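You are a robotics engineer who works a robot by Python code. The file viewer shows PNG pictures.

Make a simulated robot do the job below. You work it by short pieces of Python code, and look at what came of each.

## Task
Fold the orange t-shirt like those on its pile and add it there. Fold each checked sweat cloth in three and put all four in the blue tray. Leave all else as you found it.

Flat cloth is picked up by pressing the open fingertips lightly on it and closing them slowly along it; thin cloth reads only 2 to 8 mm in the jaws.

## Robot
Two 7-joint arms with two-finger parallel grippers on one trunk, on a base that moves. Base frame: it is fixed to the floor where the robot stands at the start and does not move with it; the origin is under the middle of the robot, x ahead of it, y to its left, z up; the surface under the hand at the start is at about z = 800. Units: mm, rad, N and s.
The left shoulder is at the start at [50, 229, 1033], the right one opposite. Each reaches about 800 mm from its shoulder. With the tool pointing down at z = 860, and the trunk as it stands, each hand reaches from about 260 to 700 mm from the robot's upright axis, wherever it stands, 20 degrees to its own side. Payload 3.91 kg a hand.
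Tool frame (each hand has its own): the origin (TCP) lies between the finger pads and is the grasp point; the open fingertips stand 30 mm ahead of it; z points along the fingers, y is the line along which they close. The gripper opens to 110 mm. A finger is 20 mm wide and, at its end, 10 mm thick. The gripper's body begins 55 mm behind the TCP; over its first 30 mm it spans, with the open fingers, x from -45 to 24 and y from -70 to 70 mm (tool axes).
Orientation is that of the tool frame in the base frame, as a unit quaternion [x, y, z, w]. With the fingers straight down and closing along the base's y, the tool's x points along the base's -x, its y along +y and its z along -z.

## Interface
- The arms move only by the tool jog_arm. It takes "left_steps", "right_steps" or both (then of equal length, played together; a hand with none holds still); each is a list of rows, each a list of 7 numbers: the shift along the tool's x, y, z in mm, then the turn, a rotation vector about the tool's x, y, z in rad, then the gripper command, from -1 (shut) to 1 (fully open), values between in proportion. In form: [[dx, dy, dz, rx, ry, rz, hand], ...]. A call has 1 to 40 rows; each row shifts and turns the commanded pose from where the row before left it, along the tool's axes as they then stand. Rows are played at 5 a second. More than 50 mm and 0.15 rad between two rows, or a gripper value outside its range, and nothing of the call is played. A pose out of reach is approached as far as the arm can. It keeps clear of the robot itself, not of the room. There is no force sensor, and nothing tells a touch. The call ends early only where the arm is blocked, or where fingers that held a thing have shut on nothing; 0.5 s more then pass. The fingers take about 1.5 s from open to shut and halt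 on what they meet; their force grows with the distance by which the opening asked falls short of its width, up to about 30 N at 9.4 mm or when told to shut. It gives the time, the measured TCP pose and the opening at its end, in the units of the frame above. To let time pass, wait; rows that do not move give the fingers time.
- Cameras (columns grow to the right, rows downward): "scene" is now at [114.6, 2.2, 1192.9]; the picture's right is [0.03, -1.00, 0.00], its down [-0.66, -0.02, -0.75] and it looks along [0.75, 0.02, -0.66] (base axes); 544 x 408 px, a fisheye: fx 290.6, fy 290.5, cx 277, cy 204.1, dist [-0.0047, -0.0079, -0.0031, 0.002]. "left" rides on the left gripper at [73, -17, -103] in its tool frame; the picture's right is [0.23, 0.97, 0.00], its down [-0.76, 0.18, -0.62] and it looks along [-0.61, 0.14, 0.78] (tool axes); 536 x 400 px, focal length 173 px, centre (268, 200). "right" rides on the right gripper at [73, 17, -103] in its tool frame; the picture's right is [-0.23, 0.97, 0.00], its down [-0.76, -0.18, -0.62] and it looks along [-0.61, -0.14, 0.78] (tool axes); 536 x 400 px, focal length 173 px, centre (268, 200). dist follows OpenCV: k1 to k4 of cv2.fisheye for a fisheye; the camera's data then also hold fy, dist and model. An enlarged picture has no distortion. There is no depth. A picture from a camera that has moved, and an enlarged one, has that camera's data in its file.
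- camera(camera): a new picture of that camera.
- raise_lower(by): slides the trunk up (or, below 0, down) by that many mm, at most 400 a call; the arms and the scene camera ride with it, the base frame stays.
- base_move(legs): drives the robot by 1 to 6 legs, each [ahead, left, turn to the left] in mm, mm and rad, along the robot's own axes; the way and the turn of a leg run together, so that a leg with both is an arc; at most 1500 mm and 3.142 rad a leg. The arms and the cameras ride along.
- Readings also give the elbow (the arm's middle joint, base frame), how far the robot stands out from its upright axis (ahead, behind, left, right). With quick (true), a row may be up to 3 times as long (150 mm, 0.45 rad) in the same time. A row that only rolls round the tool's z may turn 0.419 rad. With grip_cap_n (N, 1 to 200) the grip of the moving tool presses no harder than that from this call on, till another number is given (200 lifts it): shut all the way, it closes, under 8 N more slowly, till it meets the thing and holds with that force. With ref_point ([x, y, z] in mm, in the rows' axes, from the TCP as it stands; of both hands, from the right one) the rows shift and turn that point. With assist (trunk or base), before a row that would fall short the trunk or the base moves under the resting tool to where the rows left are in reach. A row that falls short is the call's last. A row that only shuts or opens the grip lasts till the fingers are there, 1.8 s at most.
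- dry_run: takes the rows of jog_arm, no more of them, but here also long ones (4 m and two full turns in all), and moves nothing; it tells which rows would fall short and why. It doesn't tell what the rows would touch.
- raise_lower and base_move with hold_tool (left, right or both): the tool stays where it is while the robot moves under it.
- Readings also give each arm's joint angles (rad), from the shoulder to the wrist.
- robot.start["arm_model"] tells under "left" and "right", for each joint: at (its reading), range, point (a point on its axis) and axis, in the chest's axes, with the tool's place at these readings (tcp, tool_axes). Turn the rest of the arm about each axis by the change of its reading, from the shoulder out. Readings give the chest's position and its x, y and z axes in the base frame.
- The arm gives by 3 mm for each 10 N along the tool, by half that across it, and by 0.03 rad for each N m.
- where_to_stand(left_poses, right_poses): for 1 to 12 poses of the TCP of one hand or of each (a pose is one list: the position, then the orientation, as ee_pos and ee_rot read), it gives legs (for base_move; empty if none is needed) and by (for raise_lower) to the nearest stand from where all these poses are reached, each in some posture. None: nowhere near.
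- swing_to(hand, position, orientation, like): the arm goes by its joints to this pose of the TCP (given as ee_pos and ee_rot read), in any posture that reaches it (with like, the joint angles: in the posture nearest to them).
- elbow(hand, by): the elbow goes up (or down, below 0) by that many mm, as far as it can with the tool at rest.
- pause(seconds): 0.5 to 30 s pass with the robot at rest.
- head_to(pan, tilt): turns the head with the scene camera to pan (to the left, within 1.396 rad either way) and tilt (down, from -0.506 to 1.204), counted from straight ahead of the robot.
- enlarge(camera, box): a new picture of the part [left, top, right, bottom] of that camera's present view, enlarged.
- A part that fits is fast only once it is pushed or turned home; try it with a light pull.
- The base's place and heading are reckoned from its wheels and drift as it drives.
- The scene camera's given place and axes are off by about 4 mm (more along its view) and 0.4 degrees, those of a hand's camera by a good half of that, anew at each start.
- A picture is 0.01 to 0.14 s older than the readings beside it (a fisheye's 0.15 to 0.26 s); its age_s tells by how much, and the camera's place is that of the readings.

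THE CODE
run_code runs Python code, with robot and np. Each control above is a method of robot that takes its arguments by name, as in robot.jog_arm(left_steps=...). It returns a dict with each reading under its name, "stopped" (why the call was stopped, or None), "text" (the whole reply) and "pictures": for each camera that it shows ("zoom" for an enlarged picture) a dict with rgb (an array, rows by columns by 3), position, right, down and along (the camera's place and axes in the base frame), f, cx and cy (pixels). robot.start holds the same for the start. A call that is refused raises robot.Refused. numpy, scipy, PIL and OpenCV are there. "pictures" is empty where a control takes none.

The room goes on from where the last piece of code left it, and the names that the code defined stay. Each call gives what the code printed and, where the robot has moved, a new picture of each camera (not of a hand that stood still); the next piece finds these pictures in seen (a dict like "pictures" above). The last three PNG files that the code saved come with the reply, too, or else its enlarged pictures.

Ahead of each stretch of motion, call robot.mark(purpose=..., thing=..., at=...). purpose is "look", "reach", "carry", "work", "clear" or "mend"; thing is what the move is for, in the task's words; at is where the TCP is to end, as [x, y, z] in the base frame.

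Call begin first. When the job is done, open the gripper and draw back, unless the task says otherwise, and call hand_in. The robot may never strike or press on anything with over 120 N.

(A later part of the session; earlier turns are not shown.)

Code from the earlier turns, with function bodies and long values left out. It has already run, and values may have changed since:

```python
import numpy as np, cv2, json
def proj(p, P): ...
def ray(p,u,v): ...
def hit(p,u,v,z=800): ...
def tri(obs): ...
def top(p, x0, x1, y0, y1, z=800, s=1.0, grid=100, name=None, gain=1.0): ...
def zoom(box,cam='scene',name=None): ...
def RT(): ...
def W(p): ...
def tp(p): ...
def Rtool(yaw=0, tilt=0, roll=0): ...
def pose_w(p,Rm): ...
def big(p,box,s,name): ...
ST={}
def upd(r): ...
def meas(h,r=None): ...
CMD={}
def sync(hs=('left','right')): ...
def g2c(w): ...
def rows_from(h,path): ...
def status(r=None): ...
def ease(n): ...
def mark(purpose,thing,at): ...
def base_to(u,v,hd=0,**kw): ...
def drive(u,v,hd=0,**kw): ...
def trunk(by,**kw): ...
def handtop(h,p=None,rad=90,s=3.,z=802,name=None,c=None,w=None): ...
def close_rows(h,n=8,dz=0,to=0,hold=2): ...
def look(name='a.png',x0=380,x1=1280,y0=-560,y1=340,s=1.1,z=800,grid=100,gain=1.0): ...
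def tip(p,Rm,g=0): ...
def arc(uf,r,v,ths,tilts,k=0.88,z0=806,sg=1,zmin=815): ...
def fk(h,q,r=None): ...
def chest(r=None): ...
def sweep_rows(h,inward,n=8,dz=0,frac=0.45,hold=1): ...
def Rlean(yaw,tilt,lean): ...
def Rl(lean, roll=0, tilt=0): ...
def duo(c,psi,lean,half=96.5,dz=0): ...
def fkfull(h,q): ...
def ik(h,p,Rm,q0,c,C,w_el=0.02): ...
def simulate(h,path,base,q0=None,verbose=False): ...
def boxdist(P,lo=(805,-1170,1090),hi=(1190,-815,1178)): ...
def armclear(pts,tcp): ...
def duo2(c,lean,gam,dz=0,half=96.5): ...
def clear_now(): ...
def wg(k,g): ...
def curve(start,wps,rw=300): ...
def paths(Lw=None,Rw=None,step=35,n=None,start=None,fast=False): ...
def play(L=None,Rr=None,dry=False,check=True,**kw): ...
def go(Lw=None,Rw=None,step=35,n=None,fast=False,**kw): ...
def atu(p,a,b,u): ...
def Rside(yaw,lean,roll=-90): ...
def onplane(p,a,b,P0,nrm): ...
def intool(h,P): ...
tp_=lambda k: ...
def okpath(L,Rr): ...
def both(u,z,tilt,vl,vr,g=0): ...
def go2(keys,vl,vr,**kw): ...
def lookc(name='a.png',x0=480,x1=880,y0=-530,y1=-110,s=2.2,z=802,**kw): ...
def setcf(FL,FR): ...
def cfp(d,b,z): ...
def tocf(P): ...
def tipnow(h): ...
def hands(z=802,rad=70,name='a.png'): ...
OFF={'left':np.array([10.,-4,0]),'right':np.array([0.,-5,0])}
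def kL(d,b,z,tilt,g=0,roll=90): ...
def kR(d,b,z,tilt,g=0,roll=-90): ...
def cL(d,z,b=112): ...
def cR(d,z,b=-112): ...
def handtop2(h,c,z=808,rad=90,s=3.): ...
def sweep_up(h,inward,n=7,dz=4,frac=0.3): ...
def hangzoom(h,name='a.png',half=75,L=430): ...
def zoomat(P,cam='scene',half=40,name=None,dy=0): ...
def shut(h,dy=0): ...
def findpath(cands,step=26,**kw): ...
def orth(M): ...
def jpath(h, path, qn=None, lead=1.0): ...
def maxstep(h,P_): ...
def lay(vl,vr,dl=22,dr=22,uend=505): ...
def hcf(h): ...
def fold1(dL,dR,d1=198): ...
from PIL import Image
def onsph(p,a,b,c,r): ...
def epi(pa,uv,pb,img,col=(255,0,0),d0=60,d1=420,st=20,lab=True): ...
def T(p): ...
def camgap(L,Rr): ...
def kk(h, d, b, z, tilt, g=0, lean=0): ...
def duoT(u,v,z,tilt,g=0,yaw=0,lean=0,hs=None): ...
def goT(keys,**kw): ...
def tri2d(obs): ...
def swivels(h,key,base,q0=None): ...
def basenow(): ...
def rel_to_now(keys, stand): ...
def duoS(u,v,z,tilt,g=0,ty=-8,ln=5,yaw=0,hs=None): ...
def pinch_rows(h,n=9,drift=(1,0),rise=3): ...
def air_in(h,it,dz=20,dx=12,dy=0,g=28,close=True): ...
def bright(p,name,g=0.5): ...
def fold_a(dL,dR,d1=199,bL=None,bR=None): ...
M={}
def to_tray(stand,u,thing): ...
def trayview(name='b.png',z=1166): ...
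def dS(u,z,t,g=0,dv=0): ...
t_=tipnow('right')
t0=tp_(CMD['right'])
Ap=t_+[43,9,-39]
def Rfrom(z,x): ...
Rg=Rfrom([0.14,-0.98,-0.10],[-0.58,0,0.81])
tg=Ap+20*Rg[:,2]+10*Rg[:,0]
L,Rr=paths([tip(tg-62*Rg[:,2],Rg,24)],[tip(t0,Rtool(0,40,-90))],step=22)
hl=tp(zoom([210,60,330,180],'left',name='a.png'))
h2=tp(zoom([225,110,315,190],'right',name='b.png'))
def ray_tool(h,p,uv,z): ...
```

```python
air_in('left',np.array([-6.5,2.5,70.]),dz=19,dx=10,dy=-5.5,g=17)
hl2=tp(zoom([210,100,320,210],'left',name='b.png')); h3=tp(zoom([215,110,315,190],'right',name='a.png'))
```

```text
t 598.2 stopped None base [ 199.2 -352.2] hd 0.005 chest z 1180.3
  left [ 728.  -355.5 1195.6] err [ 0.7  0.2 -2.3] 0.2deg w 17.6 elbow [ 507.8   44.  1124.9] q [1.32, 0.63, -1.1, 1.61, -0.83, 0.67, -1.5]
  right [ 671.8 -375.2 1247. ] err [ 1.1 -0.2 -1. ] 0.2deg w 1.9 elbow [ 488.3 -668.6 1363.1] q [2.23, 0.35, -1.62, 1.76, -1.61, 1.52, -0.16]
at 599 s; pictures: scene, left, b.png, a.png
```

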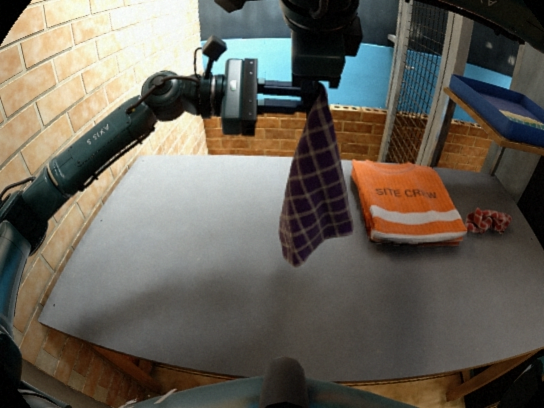

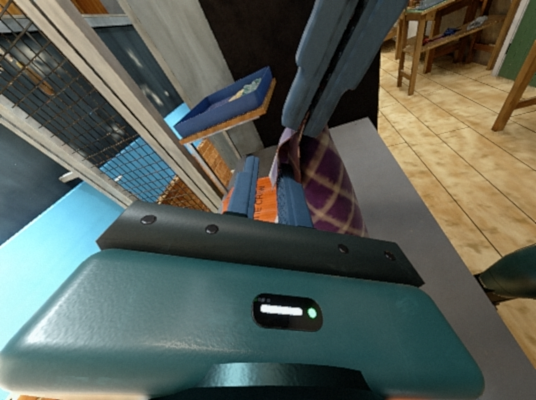

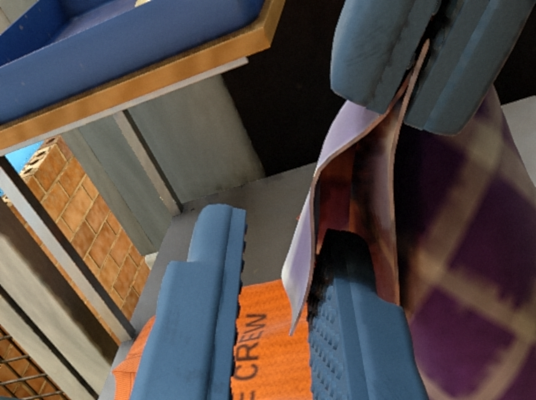

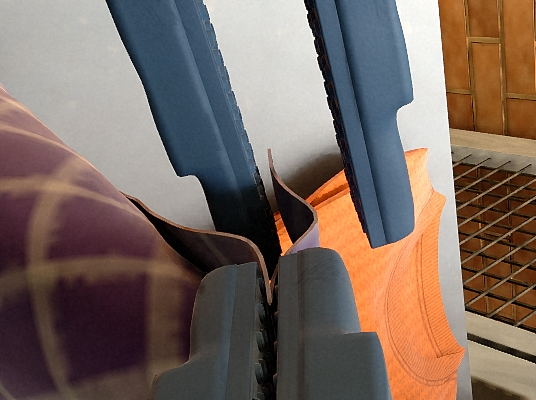

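```python
shut('left',dy=3)
assert ST['r']['left_width']>0.8
tL=tp_(CMD['left']); tR=tp_(CMD['right'])
L1,R1=paths([tip(tL+[2,4,0],CMD['left'][1])],[tip(tR+[-8,-4,10],CMD['right'][1],24)],n=3)
La=[tip([735,-360,1190],Rside(5,-70,90)),tip([735,-320,1208],Rside(3,-36,90)),tip([730,-290,1228],Rtool(8,12,105)),tip([725,-280,1232],Rtool(12,20,118))]
Ra=[tip([660,-450,1245],Rtool(0,28,-90),30),tip([635,-515,1170],Rside(-5,14),30),tip([600,-490,1060],Rside(-18,48),28),tip([610,-420,1005],Rside(-35,76),28)]
L2,R2=paths(La,Ra,step=28,start={'left':L1[-1],'right':R1[-1]}); print(len(L2),okpath(L1+L2,R1+R2),camgap(L1+L2,R1+R2))
```

```text
t 600.0 stopped None base [ 199.2 -352.2] hd 0.005 chest z 1180.5
  left [ 725.3 -355.8 1194.9] err [ 0.4 -0.  -1.2] 0.2deg w 1.8 elbow [ 507.3   47.  1127.9] q [1.33, 0.64, -1.13, 1.62, -0.81, 0.65, -1.51]
  right [ 671.8 -375.2 1247. ] err [ 1.1 -0.2 -1. ] 0.2deg w 1.9 elbow [ 488.3 -668.6 1363.1] q [2.23, 0.35, -1.62, 1.76, -1.61, 1.52, -0.16]
28 (True, 'every row is in reach') [109. 120. 177.]
at 600 s; pictures: scene, left
```

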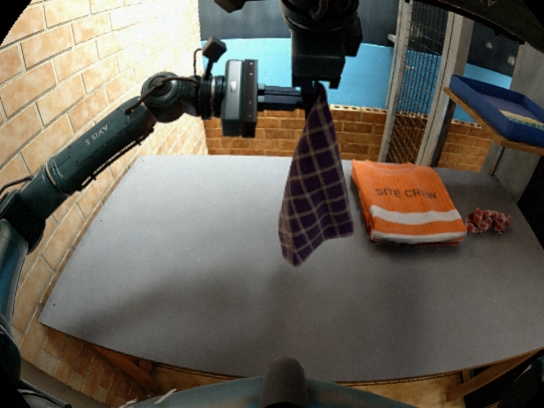

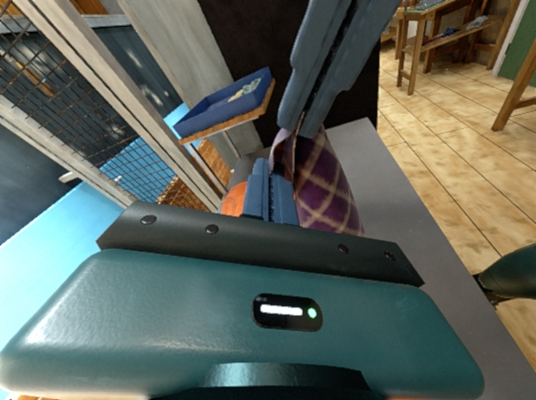

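```python
mark('reach','purple checked sweat cloth',[593,-444,1012])
L2,R2=paths(La,Ra,step=26,start={'left':L1[-1],'right':R1[-1]},fast=True)
play(L1+L2,R1+R2,quick=True); upd(robot.pause(seconds=1.2))
ha=hangzoom('left'); hr=tp(zoom([150,0,390,200],'right',name='b.png')); hl=tp(zoom([200,60,380,220],'left',name='c.png'))
```

```text
t 605.0 stopped None base [ 199.2 -352.2] hd 0.005 chest z 1180.4
  left [ 715.4 -282.8 1258.5] err [ 0.4 -0.7 -1.7] 0.5deg w 1.8 elbow [ 477.8  -57.3 1382.9] q [2.32, 0.28, -1.85, 1.32, -1.18, 1.58, 0.09]
  right [ 593.8 -444.1 1011.9] err [ 0.5 -0.2 -0.4] 0.2deg w 27.1 elbow [ 348.3 -860.2 1082.9] q [0.72, 1.18, -1.16, 2.37, -2.82, 0.26, 0.79]
at 607 s; pictures: scene, right, left, a.png, b.png, c.png
```

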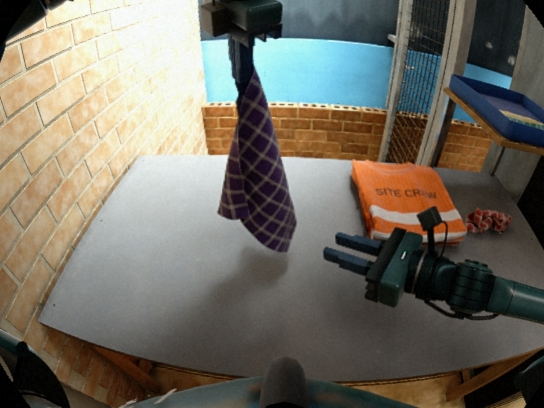

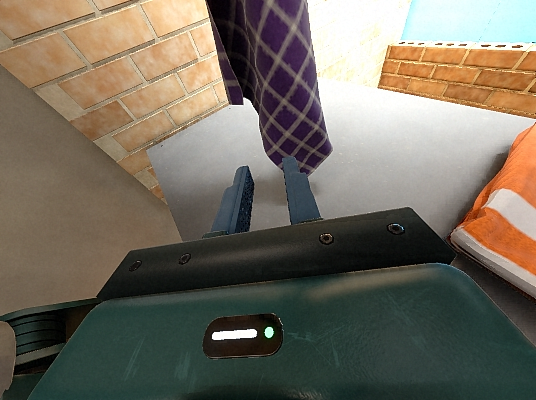

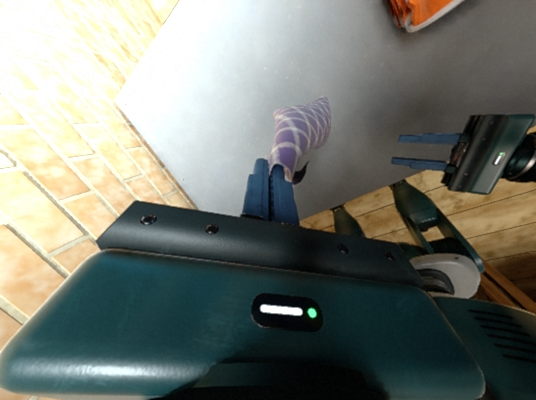

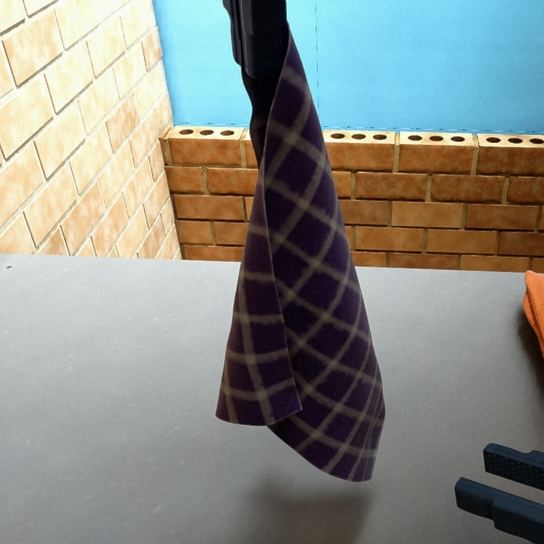

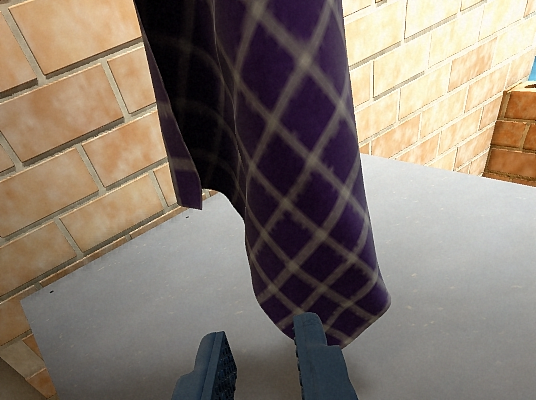

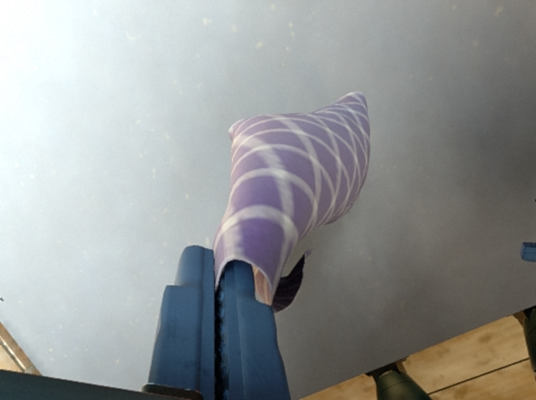

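```python
t_=tipnow('left')
hb=tp(zoom([208,170,278,240])); bright(hb,'a.png',0.7); h2=tp(zoom([205,50,275,120],'right')); bright(h2,'b.png',0.6)
h3=tp(zoom([225,55,285,185])); bright(h3,'c.png',0.6)
```

```text
at 612 s; pictures: a.png, b.png, c.png
```

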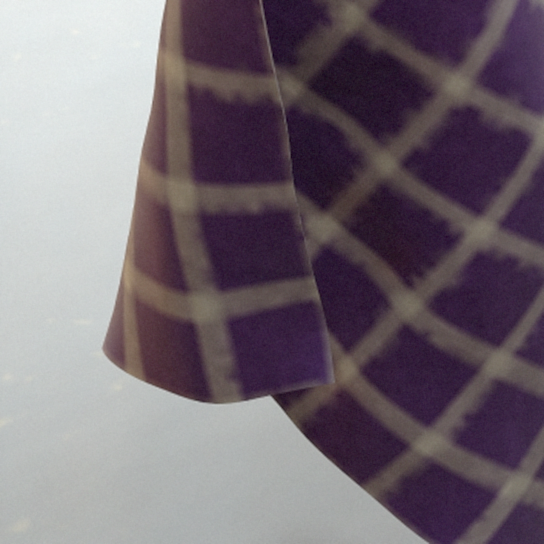

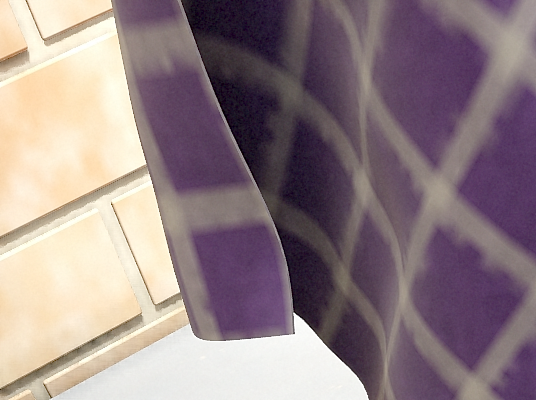

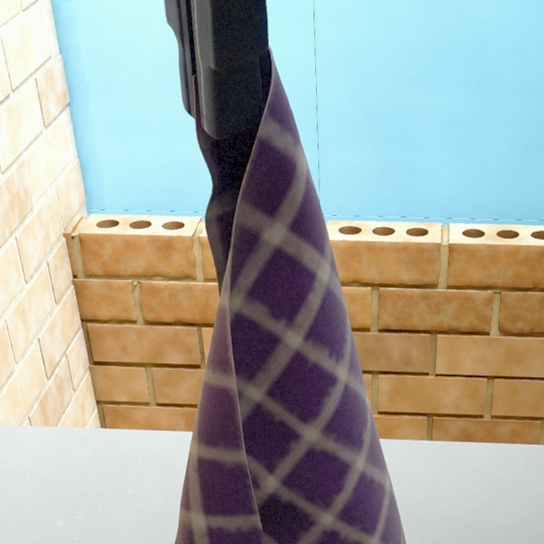

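```python
PT={}
for n_,a_,b_ in (('B',(335,382),(294,333)),('up1',(318,289),(267,207)),('up2',(296,195),(198,42)),('bot1',(224,403),(208,339)),('x',(205,305),(183,212)),('behind',(408,308),(400,290))):
    X,e=tri([(hb,*a_),(h2,*b_)]); PT[n_]=X; print(n_,X.round(),(X-t_).round(),np.round(e[0],1),intool('right',X).round())
d=PT['bot1']-PT['B']; print(np.degrees(np.arctan2(d[1],d[0])))
```

```text
B [ 667. -286.  998.] [ -58.   -6. -232.] 3.7 [ 28. -30. 169.]
up1 [ 672. -284. 1024.] [ -53.   -3. -206.] 3.8 [ 55. -28. 168.]
up2 [ 669. -281. 1056.] [ -56.   -1. -174.] 4.3 [ 85. -32. 161.]
bot1 [ 657. -261.  998.] [ -69.   20. -232.] 1.8 [ 31. -54. 184.]
x [ 663. -258. 1024.] [ -62.   23. -206.] 2.6 [ 59. -50. 183.]
behind [ 691. -302. 1002.] [ -35.  -22. -228.] 3.4 [ 32.  -2. 169.]
113.04297891390787
at 612 s; pictures: none, as the robot has not moved
```

```python
Rg=Rside(-17,84); tg=PT['B']+19*Rg[:,2]+12*Rg[:,0]-5*Rg[:,1]
_,Rr=paths(None,[tip(tg-52*Rg[:,2],Rg,32)],step=20); print(okpath(None,Rr))
mark('reach','purple checked sweat cloth',tg-30*Rg[:,2])
play(None,Rr)
hr=tp(zoom([210,70,330,190],'right')); bright(hr,'b.png',0.6); hb=tp(zoom([208,170,288,250])); bright(hb,'a.png',0.7)
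```

```text
(True, 'every row is in reach')
t 614.8 stopped None base [ 199.2 -352.2] hd 0.005 chest z 1180.1
  left [ 715.  -282.8 1258.4] err [ 0.  -0.7 -1.8] 0.2deg w 1.8 elbow [ 477.1  -56.  1383.1] q [2.32, 0.28, -1.85, 1.33, -1.19, 1.57, 0.1]
  right [ 645.2 -343.  1016.9] err [ 0.5  0.6 -0. ] 0.1deg w 30.1 elbow [ 469.8 -790.2 1106.9] q [1.26, 0.8, -1.68, 1.97, -2.4, -0.13, 0.49]
at 615 s; pictures: scene, right, b.png, a.png
```

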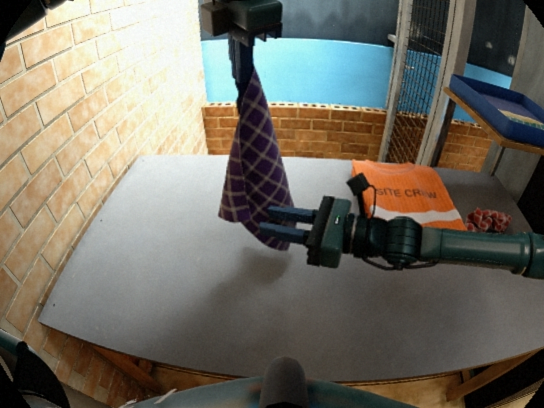

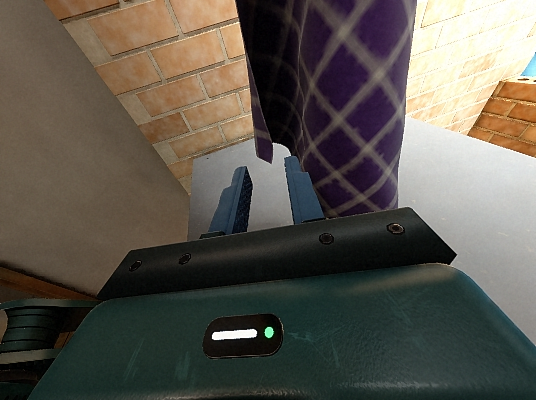

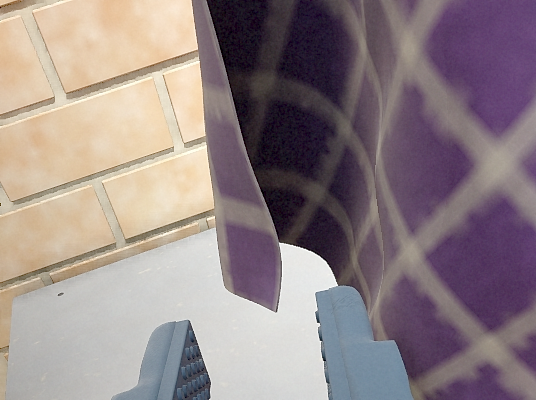

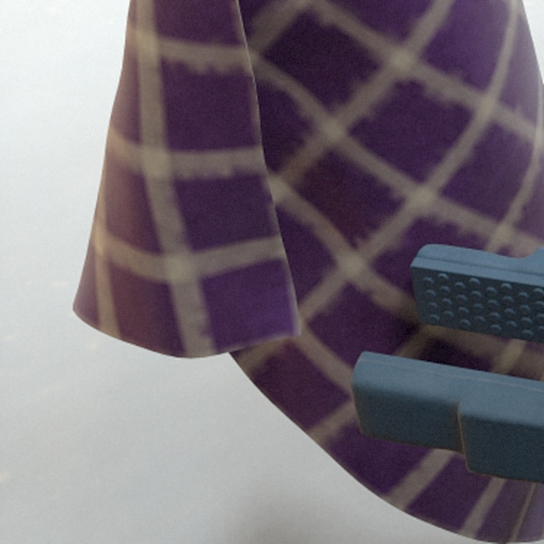

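```python
X,e=tri([(h2,294,333),(hr,276,312)]); it=intool('right',X); print(X,e,it)
X2,e=tri([(hb,300,333),(hr,276,312)]); print(X2,e,intool('right',X2))
X3,e=tri([(h2,208,339),(hr,226,289)]); print(intool('right',X3))
it=ray_tool('right',hr,(276,312),(it[2]+intool('right',X2)[2])/2); print(it)
air_in('right',it,dz=21,dx=12,dy=-4,g=28)
h4=tp(zoom([210,100,320,210],'right')); bright(h4,'b.png',0.6); hb=tp(zoom([208,170,288,250])); bright(hb,'a.png',0.7)
```

```text
[ 663.7 -297.  1007.6] [1.9249272844704246, 1.9249272844703682] [-4.1  4.2 50.1]
[ 663.7 -286.7 1001.6] [1.5922108371505235, 1.5922108371504229] [-9.1  1.2 60.5]
[ -6.2 -13.2  78.9]
[-5.   2.6 55.3]
t 616.1 stopped None base [ 199.2 -352.2] hd 0.005 chest z 1180.1
  left [ 715.2 -282.7 1258.3] err [ 0.2 -0.5 -1.9] 0.2deg w 1.8 elbow [ 478.1  -56.3 1382.9] q [2.32, 0.28, -1.85, 1.33, -1.19, 1.57, 0.1]
  right [ 658.6 -296.8 1018.6] err [ 1.   1.  -0.5] 0.0deg w 27.1 elbow [ 493.4 -753.  1087. ] q [1.21, 0.65, -1.59, 1.88, -2.38, -0.04, 0.45]
at 616 s; pictures: scene, right, b.png, a.png
```

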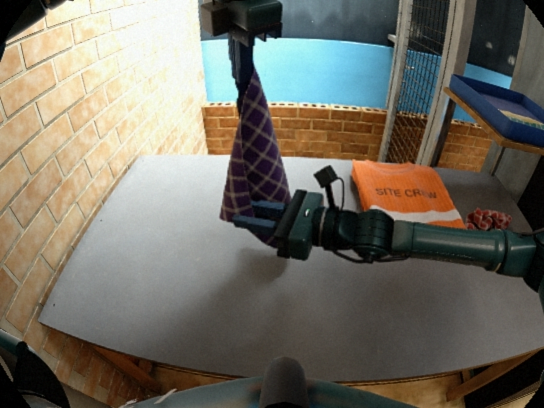

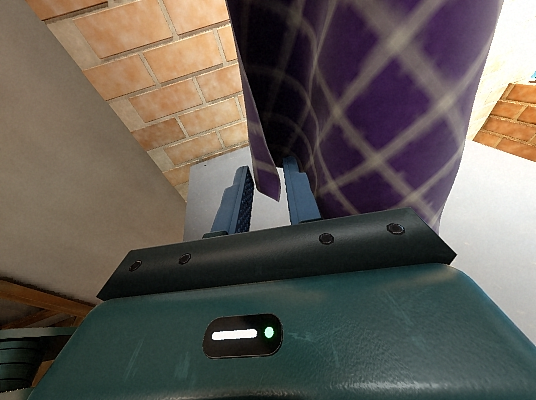

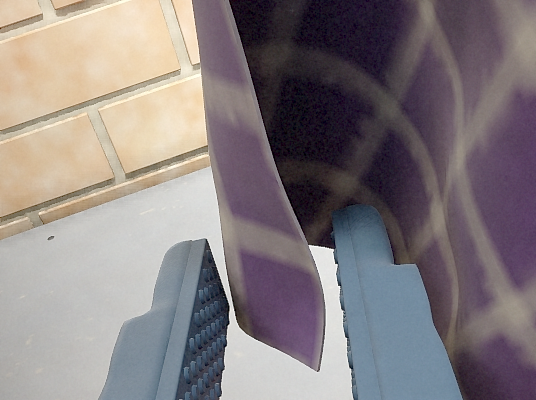

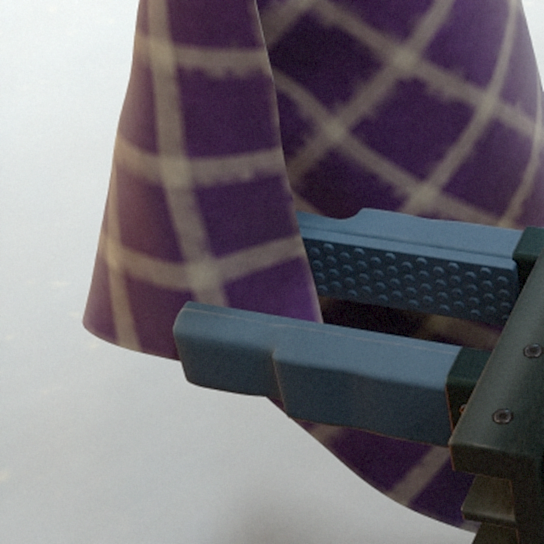

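```python
shut('right')
VL,VR=-189,-452
La=[tip([735,-258,1225],Rtool(8,22,108)),tip([760,-218,1195],Rtool(3,24,96)),tip([820,-195,1150],Rtool(0,28,90)),tip([930,VL,1120],Rtool(0,40,90))]
c,C=chest(); cands=[]
for y1,l1,y2,l2 in ((-20,70,-14,45),(-15,68,-8,42),(-10,72,-4,48)):
    Ra=[tip([675,-310,1025],Rside(y1,l1)),tip([715,-390,1062],Rside(y2,l2)),tip([810,-440,1110],Rl(14,-90,24)),tip([930,VR,1120],Rtool(0,40,-90))]
    L,Rr=paths(La,Ra,step=22,fast=True); print(len(L),okpath(L,Rr)[1][:160],camgap(L,Rr)); cands.append((L,Rr))
    o=simulate('right',Rr,(c[0],c[1],0,c[2])); print([np.round(x[0][4:],1).tolist() for x in o[::2]])
print([int(np.linalg.norm(tp_(l)-tp_(r))) for l,r in zip(L,Rr)])
```

```text
t 617.7 stopped None base [ 199.2 -352.2] hd 0.005 chest z 1180.1
  left [ 715.1 -282.7 1258.3] err [ 0.1 -0.5 -1.9] 0.2deg w 1.8 elbow [ 477.1  -56.  1383.1] q [2.32, 0.28, -1.85, 1.33, -1.19, 1.57, 0.1]
  right [ 658.5 -296.9 1018.7] err [ 1.   0.9 -0.4] 0.1deg w 1.8 elbow [ 493.4 -753.  1087. ] q [1.21, 0.65, -1.59, 1.88, -2.38, -0.04, 0.45]
17 every row is in reach [117. 191. 191.]
[[-2.3, 0.0, 0.5], [-2.2, 0.0, 0.6], [-2.3, -0.3, 1.0], [-2.8, -0.4, 1.6], [-2.8, -0.3, 1.4], [-1.3, 1.1, -0.6], [-1.4, 1.1, -0.7], [-1.5, 1.0, -0.7], [-1.5, 1.0, -0.8]]
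17 right hand would fall short: row 7, 8, 9, 10, 11, 12, 13, 14, 15, 16, 17 (row 7: joint 3, 5 at its end (1 is at the shoulder); short by 25.0 mm and 0.122 rad; a [117. 191. 187.]
[[-2.3, -0.0, 0.5], [-2.3, -0.2, 0.8], [-2.6, -0.4, 1.3], [-2.8, -0.6, 1.5], [-2.8, -0.3, 1.4], [1.5, -0.4, -3.0], [1.4, -0.5, -3.0], [1.3, -0.5, -3.0], [1.2, -0.6, -3.0]]
17 right hand would fall short: row 7, 8, 9, 10, 11, 12, 13, 14, 15, 16, 17 (row 7: joint 3, 5 at its end (1 is at the shoulder); short by 9.0 mm and 0.035 rad; an [117. 191. 191.]
[[-2.4, -0.1, 0.5], [-2.4, -0.3, 0.9], [-2.5, -0.5, 1.1], [-2.8, -0.7, 1.5], [-2.8, -0.4, 1.4], [1.5, -0.4, -3.0], [1.4, -0.5, -3.0], [1.3, -0.5, -3.0], [1.2, -0.6, -3.0]]
[220, 217, 214, 213, 213, 217, 221, 226, 231, 240, 247, 251, 255, 258, 260, 262, 263]
at 618 s; pictures: scene, right
```

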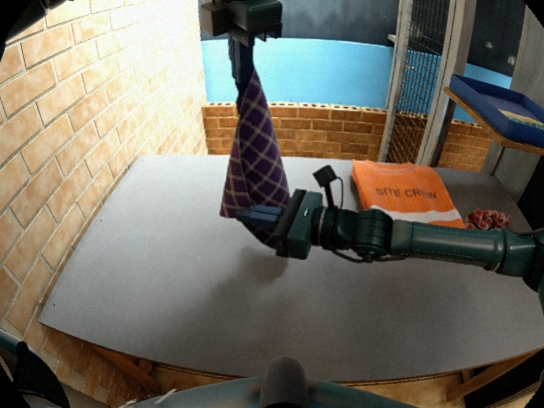

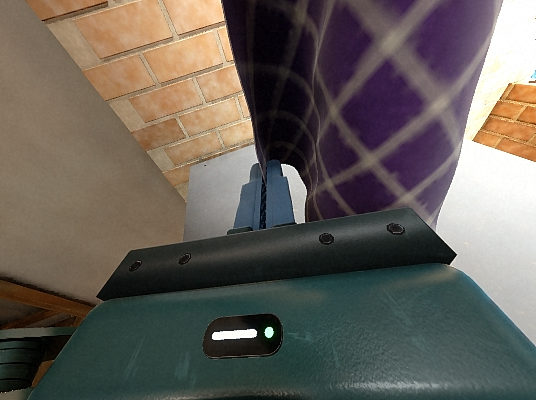

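```python
L,Rr=paths(La,[tip([678,-315,1028],Rside(-20,70)),tip([720,-392,1065],Rside(-14,45)),tip([812,-440,1110],Rl(14,-90,24)),tip([930,VR,1120],Rtool(0,40,-90))],step=20,fast=True)
Rj=jpath('right',Rr,qn=[2.0,0.2,-2.1,0.92,-1.4,0.9,-0.8]); print(len(Rj),maxstep('right',Rj),okpath(L,Rj),camgap(L,Rj))
o=simulate('right',Rj,(c[0],c[1],0,c[2])); print([np.round(x[0][4:],1).tolist() for x in o[::2]])
print([np.round(k[1][:,2],1).tolist() for k in Rj[::3]])
print([int(np.linalg.norm(tp_(l)-tp_(r))) for l,r in zip(L,Rj)])
```

```text
19 (np.float64(26.422700874536265), 0.11567545419860688) (True, 'every row is in reach') [117. 191. 191.]
[[-2.4, -0.0, 0.4], [-2.4, 0.1, 0.4], [-2.4, 0.1, 0.4], [-2.3, 0.2, 0.3], [-2.1, 0.2, 0.2], [-1.7, 0.3, -0.1], [-1.5, 0.5, -0.4], [-1.4, 0.7, -0.6], [-1.4, 0.8, -0.7], [-1.3, 0.9, -0.8]]
[[0.3, 0.9, -0.1], [0.4, 0.9, -0.3], [0.5, 0.8, -0.4], [0.6, 0.6, -0.5], [0.6, 0.4, -0.7], [0.7, 0.1, -0.7], [0.6, 0.0, -0.8]]
[220, 216, 213, 211, 210, 212, 216, 220, 225, 230, 238, 245, 250, 253, 256, 259, 260, 262, 263]
at 618 s; pictures: scene
```

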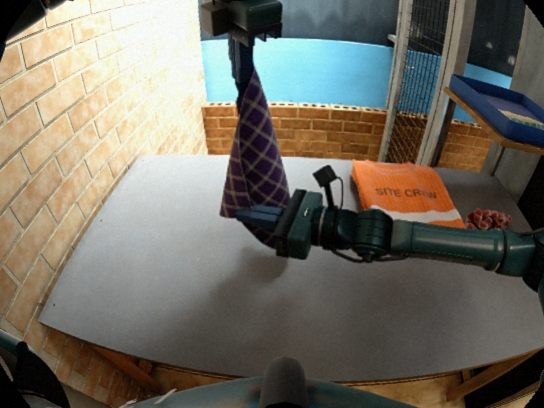

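```python
VL,VR=-192,-449
La=[tip([735,-258,1225],Rtool(8,22,108)),tip([760,-220,1195],Rtool(3,24,96)),tip([820,-198,1150],Rtool(0,28,90)),tip([930,VL,1120],Rtool(0,40,90))]
L,Rr=paths(La,[tip([678,-315,1028],Rside(-20,70)),tip([720,-390,1065],Rside(-14,45)),tip([812,-437,1110],Rl(14,-90,24)),tip([930,VR,1120],Rtool(0,40,-90))],step=20,fast=True)
Rj=jpath('right',Rr,qn=[2.0,0.2,-2.1,0.92,-1.4,0.9,-0.8])
mark('work','purple checked sweat cloth',[910,-320,1143])
play(L,Rj,quick=True); upd(robot.pause(seconds=0.6))
hb=tp(zoom([195,70,365,240],name='b.png'))
a=zoom([220,90,340,200],'left'); b=zoom([200,90,320,200],'right')
Image.fromarray(np.hstack([a['rgb'],b['rgb']])).save('a.png')
```

```text
t 622.1 stopped None base [ 199.2 -352.2] hd 0.005 chest z 1180.1
  left [ 910.8 -192.5 1141.3] err [ 0.1 -0.5 -1.7] 0.4deg w 1.8 elbow [ 533.   -35.2 1280. ] q [1.94, 0.35, -1.93, 1.02, -1.61, 1.02, -0.83]
  right [ 911.5 -449.  1141.9] err [ 0.8  0.  -1.1] 0.3deg w 1.8 elbow [ 534.9 -606.2 1307.1] q [2.03, 0.13, -2.18, 0.92, -1.36, 0.92, -0.78]
at 623 s; pictures: scene, right, left, b.png, a.png
```

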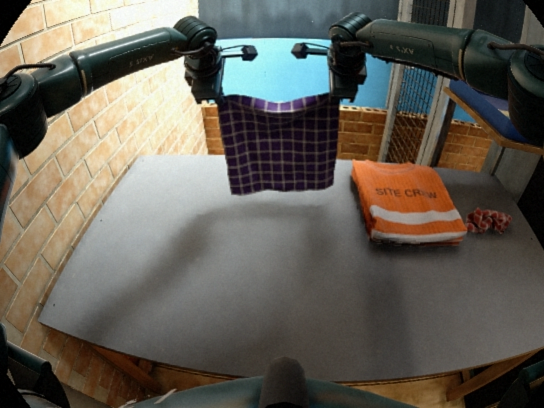

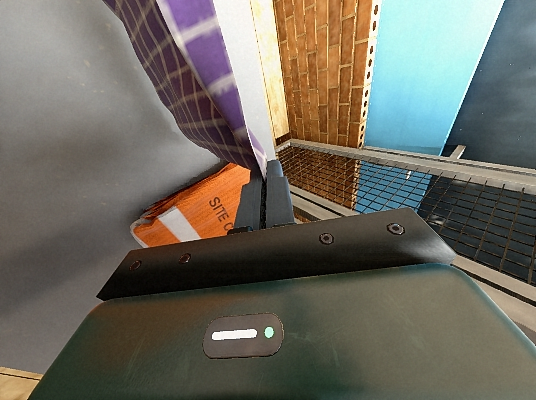

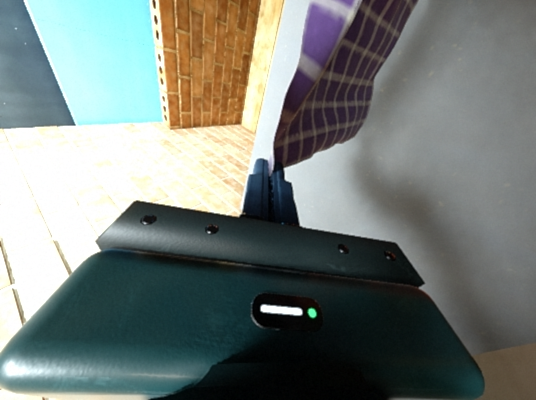

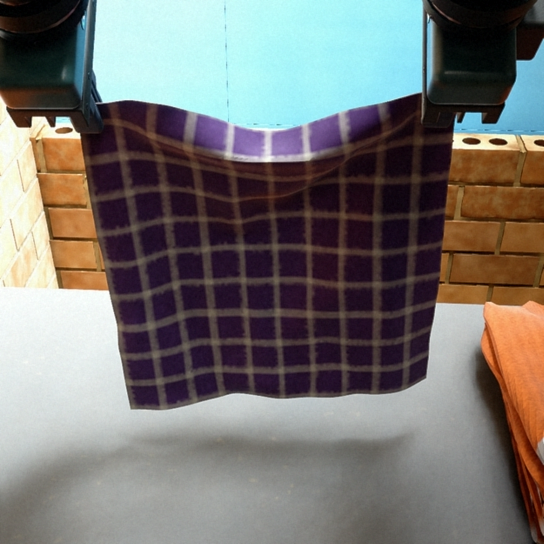

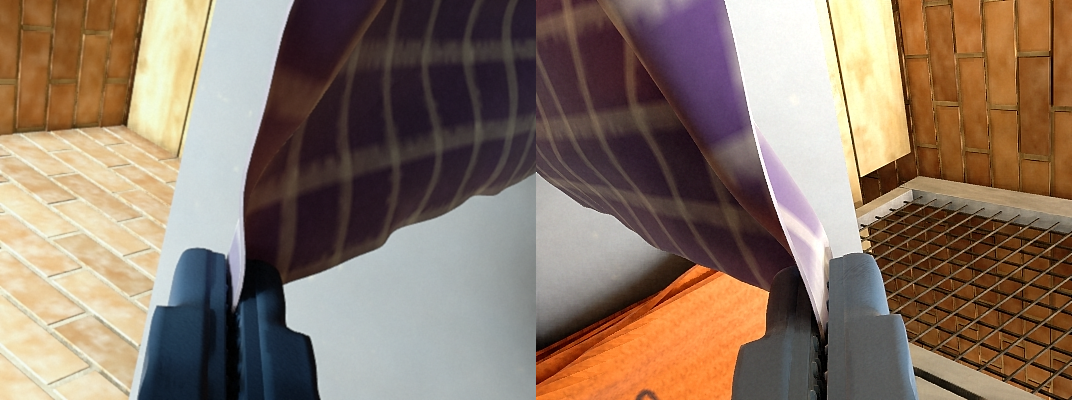

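```python
mark('work','purple checked sweat cloth',[495,-320,874])
lay(-184,-449,14,22)
zz=lookc(x0=440,x1=840)
a=zoom([200,60,360,200],'left'); b=zoom([180,60,340,200],'right')
Image.fromarray(np.hstack([a['rgb'],b['rgb']])).save('b.png')
```

```text
t 627.7 stopped None base [ 199.2 -352.2] hd 0.005 chest z 1179.9
  left [ 499.8 -188.5  873. ] err [ 0.1 -0.5 -1.1] 0.1deg w 1.8 elbow [ 483.1   85.2 1179. ] q [1.62, 0.79, -2.19, 2.45, -2.28, 1.23, 0.26]
  right [ 498.6 -453.7  873.6] err [ 0.8  0.3 -0.5] 0.3deg w 1.8 elbow [ 540. -692. 1220.] q [1.75, 0.41, -2.27, 2.37, -2.16, 1.14, 0.54]
at 628 s; pictures: scene, right, left, a.png, b.png
```

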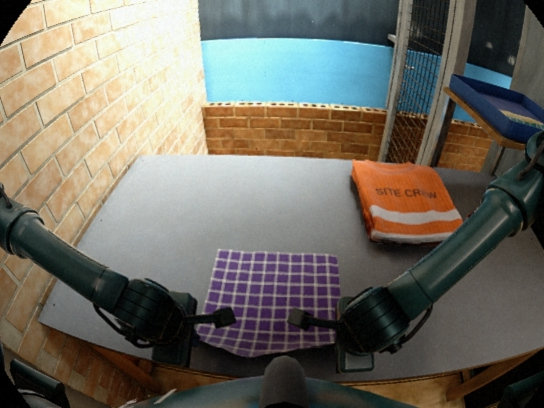

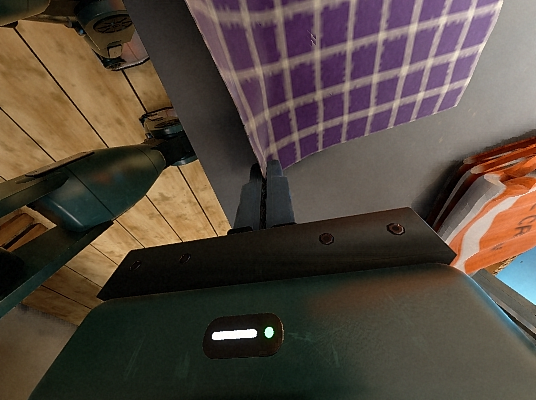

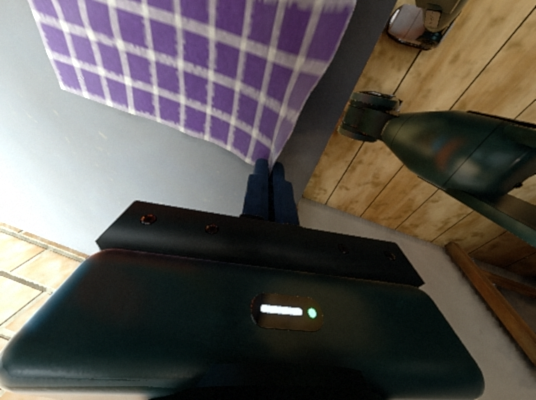

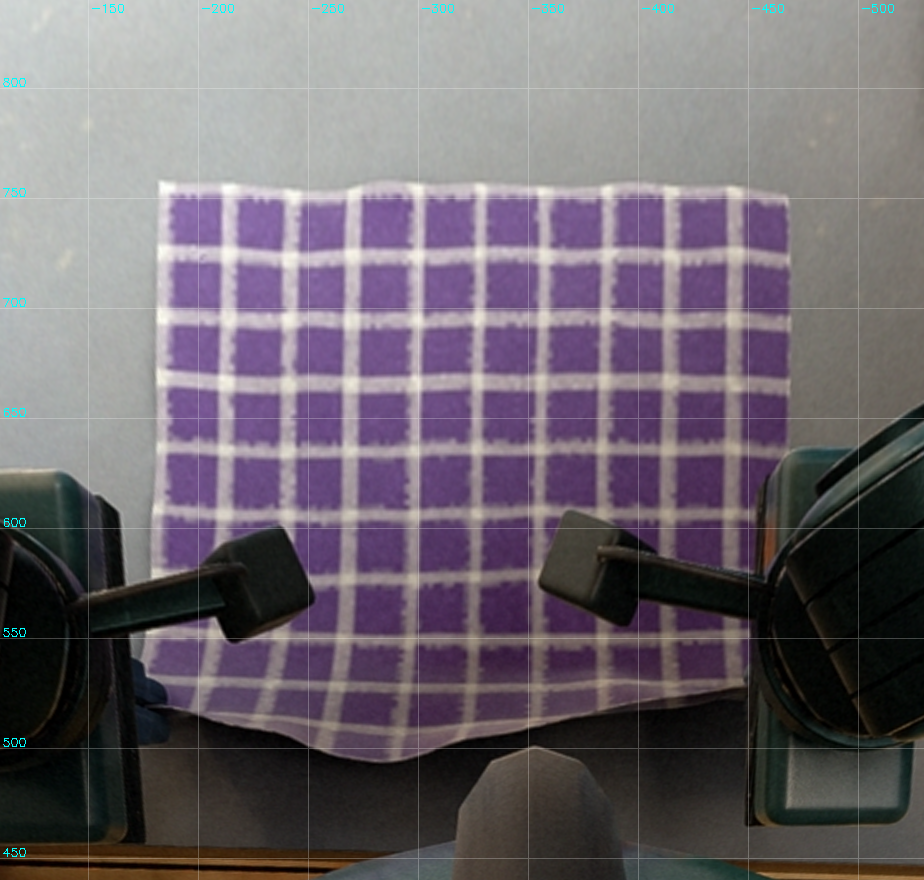

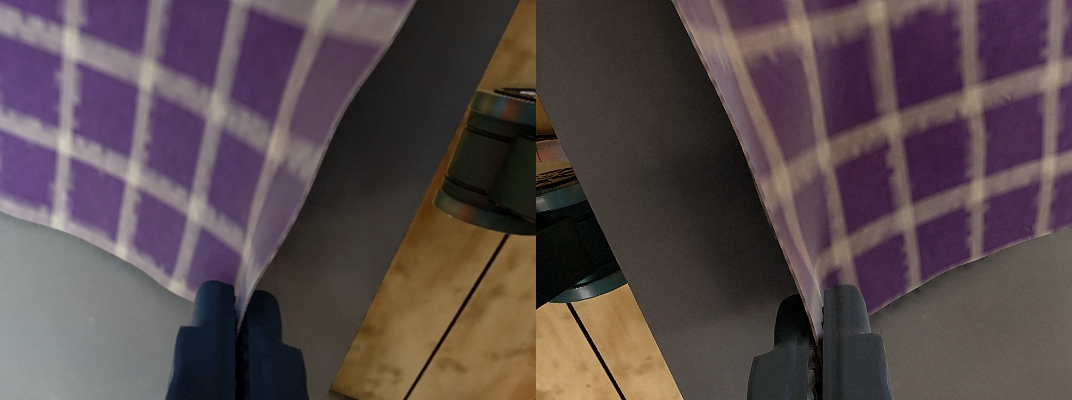

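```python
setcf((756,-181),(753,-469))
hl_,hr_=hcf('left'),hcf('right'); print(hl_,hr_)
sh=-(hl_[1]+hr_[1])/2*0.5
mark('work','purple checked sweat cloth',cfp(110,0,843))
bL,bR,eL,eR=fold_a(277,269,d1=200,bL=hl_[1]+sh+1,bR=hr_[1]+sh-1); print(bL,bR,eL,eR)
zz=lookc(x0=480,x1=800,s=1.8)
a=zoom([170,40,370,210],'left'); b=zoom([170,40,370,210],'right')
Image.fromarray(np.hstack([a['rgb'],b['rgb']])).save('b.png')
```

```text
{'O': array([ 754.5, -325. ]), 'b': array([0., 1.]), 'a': array([ 1., -0.]), 'yaw': np.float64(-0.5968094512291771), 'W': np.float64(288.01562457616774)}
[258.9 137.7] [ 247.4 -126.3]
t 631.1 stopped None base [ 199.2 -352.2] hd 0.005 chest z 1182.2
  left [ 653.4 -193.   841.5] err [-0.5 -1.  -1.5] 0.1deg w 1.8 elbow [ 542.3  -19.8 1137.1] q [1.44, 0.4, -1.97, 1.17, -1.15, 1.51, -0.9]
  right [ 633.8 -458.5  842.2] err [ 0.6  0.4 -0.8] 0.2deg w 1.8 elbow [ 552.1 -655.3 1151.9] q [1.5, 0.3, -2.07, 1.23, -1.04, 1.41, -0.79]
135.8574151472298 -130.1468483285428 127 135
at 631 s; pictures: scene, right, left, a.png, b.png
```

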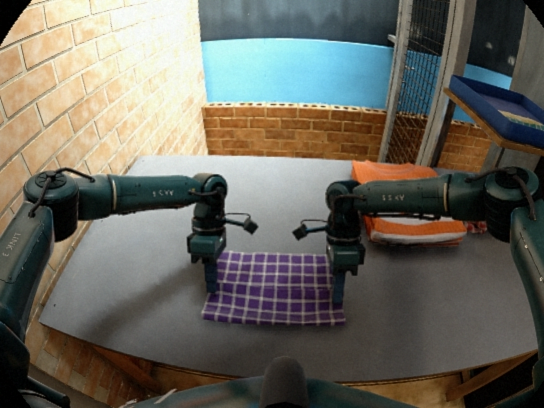

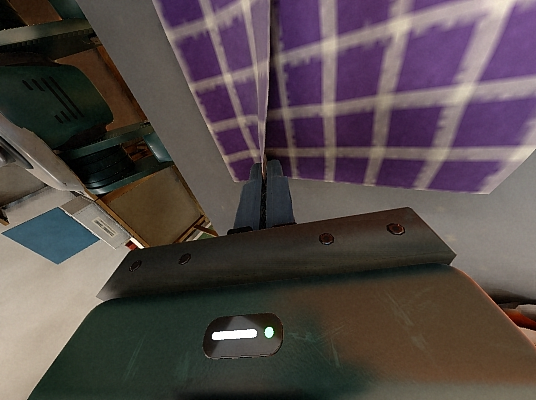

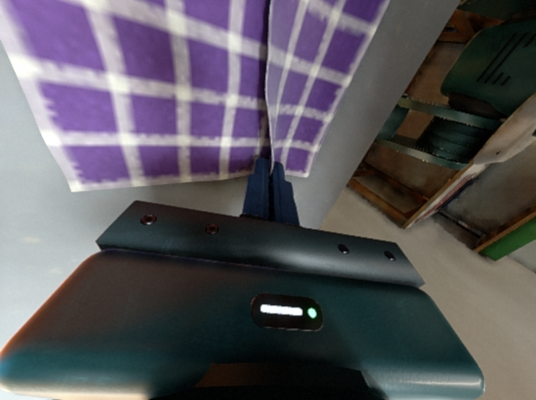

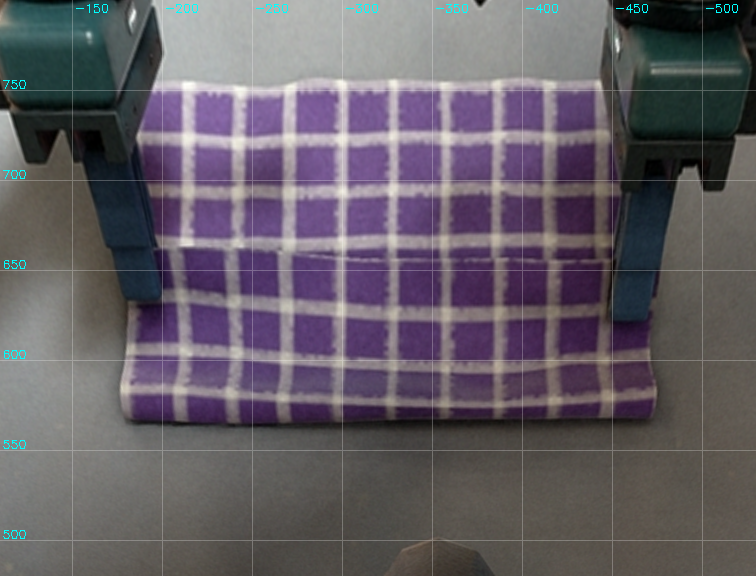

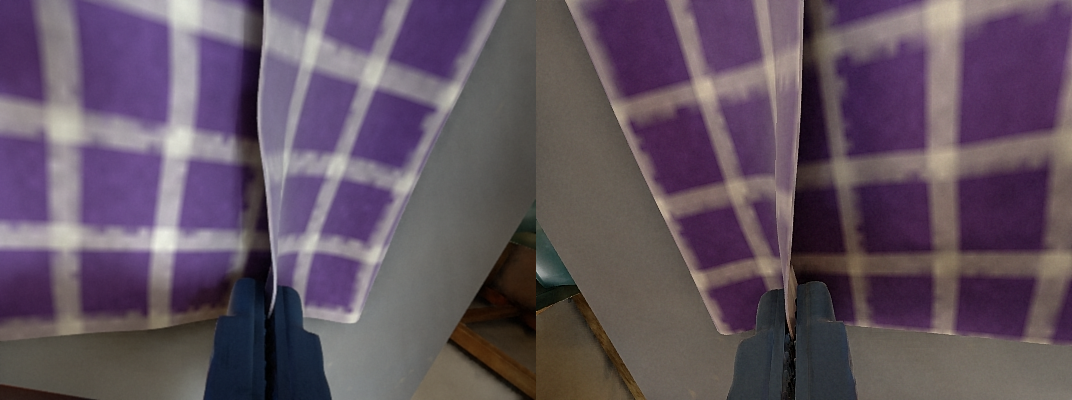

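```python
mark('clear','purple checked sweat cloth',cfp(100,0,880))
go([kk('left',eL-2,bL,819,-30,14),kk('left',eL-18,bL,829,-26,20),kk('left',eL-26,bL-10,852,-10,46)],
   [kk('right',eR-2,bR,819,-30,14),kk('right',eR-24,bR,831,-26,20),kk('right',eR-33,bR+8,854,-10,46)],step=14)
zz=lookc(x0=480,x1=800,s=1.8)
hr=tp(zoom([150,20,390,210],'right',name='b.png')); hl=tp(zoom([150,20,390,210],'left',name='c.png'))
```

```text
t 633.4 stopped None base [ 199.2 -352.2] hd 0.005 chest z 1180.4
  left [ 669.6 -203.8  879.9] err [-0.4 -1.7 -1.6] 0.2deg w 46.5 elbow [ 532.1   12.9 1187. ] q [1.62, 0.51, -2.02, 1.51, -1.34, 1.26, -0.66]
  right [ 656.7 -450.7  882.9] err [ 0.2  0.4 -0.6] 0.4deg w 46.6 elbow [ 546.9 -676.9 1208.1] q [1.7, 0.37, -2.12, 1.52, -1.24, 1.16, -0.56]
at 633 s; pictures: scene, right, left, a.png, b.png, c.png
```

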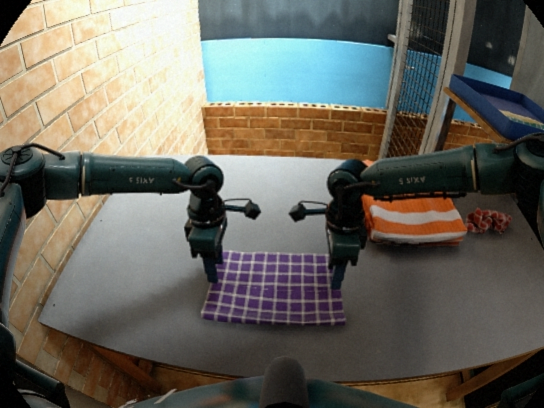

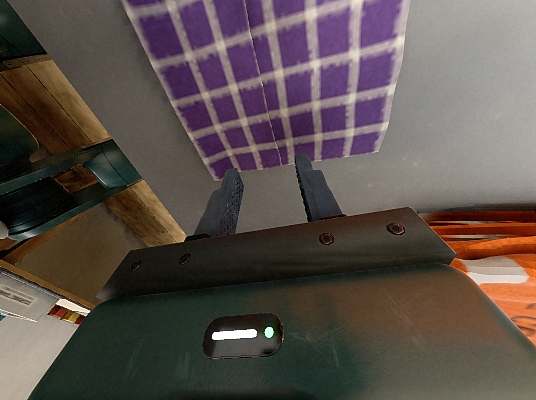

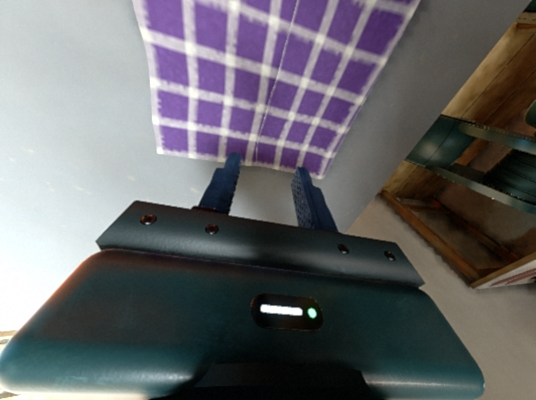

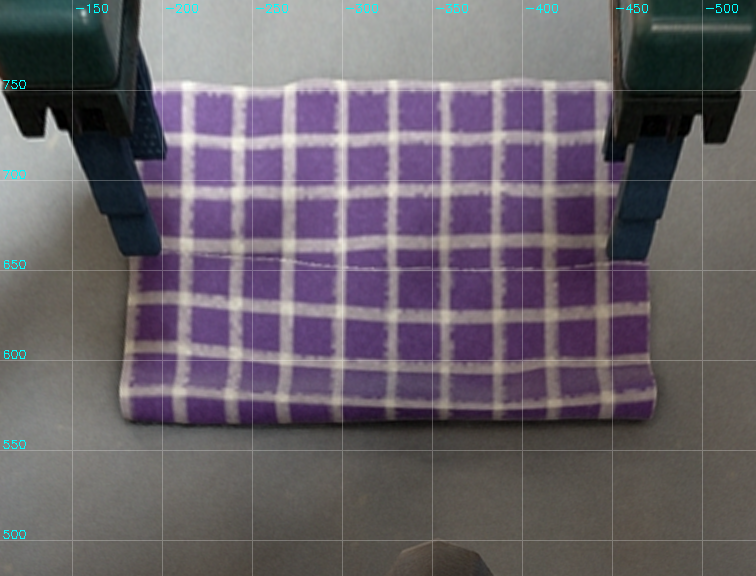

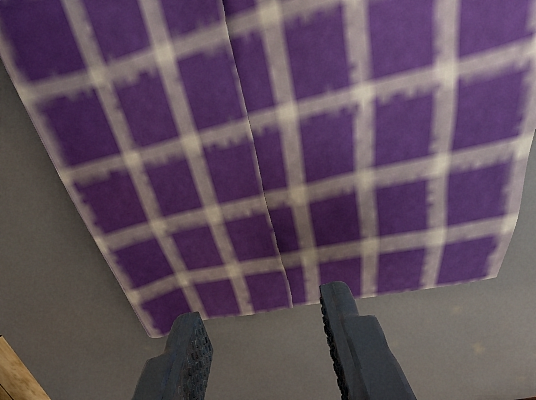

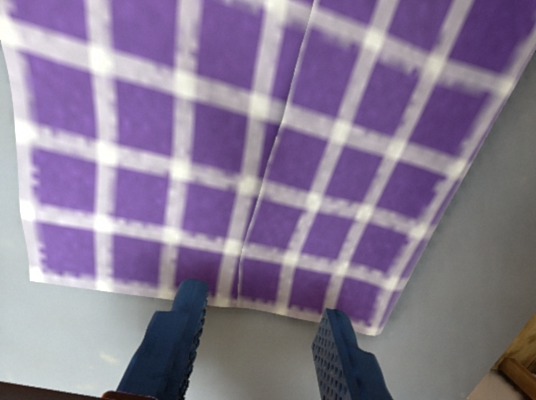

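```python
for h,p,pts in (('left',hl,dict(far=(21,207),farc=(30,281),flap=(242,247),side=(237,303),fold=(405,285))),('right',hr,dict(far=(516,220),farc=(497,277),flap=(281,261),side=(292,308),fold=(125,297)))):
    M[h]={k:tocf(hit(p,*uv,z=805 if k=='flap' else 810 if k=='fold' else 802)-OFF[h]) for k,uv in pts.items()}; print(h,{k:v.round().tolist() for k,v in M[h].items()})
dL=M['left']['far'][0]+98; dR=M['right']['far'][0]+99; pL=M['left']['side'][1]-24; pR=M['right']['side'][1]+24; print(dL,dR,pL,pR)
mark('reach','purple checked sweat cloth',cfp(99,0,829))
go([kL(dL-1,pL,828,-2.5,52),kL(dL,pL,812,-0.7,52),kL(dL,pL,799,-0.7,52)],[kR(dR-1,pR,828,-2.5,52),kR(dR,pR,812,-0.7,52),kR(dR,pR,797.5,-0.7,52)],step=14)
a=zoom([170,90,370,230],'left'); b=zoom([170,90,370,230],'right')
Image.fromarray(np.hstack([a['rgb'],b['rgb']])).save('a.png')
```

```text
left {'far': [2.0, 113.0], 'farc': [1.0, 146.0], 'flap': [96.0, 112.0], 'side': [100.0, 144.0], 'fold': [188.0, 115.0]}
right {'far': [-3.0, -115.0], 'farc': [0.0, -140.0], 'flap': [100.0, -115.0], 'side': [100.0, -144.0], 'fold': [192.0, -120.0]}
100.26106019249926 95.78975318776953 119.56579948741842 -119.77899453398129
t 634.8 stopped None base [ 199.2 -352.2] hd 0.005 chest z 1180.9
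  left [ 666.2 -209.5  832.4] err [ 0.3 -1.1  3.4] 0.6deg w 50.4 elbow [ 530.4   13.8 1170. ] q [1.57, 0.51, -2.08, 1.6, -1.59, 1.06, -0.49]
  right [ 658.4 -448.2  831.1] err [0.5 0.6 3.6] 0.2deg w 51.9 elbow [ 550.3 -669.5 1191.1] q [1.64, 0.34, -2.21, 1.57, -1.48, 0.96, -0.38]
at 635 s; pictures: scene, right, left, a.png
```

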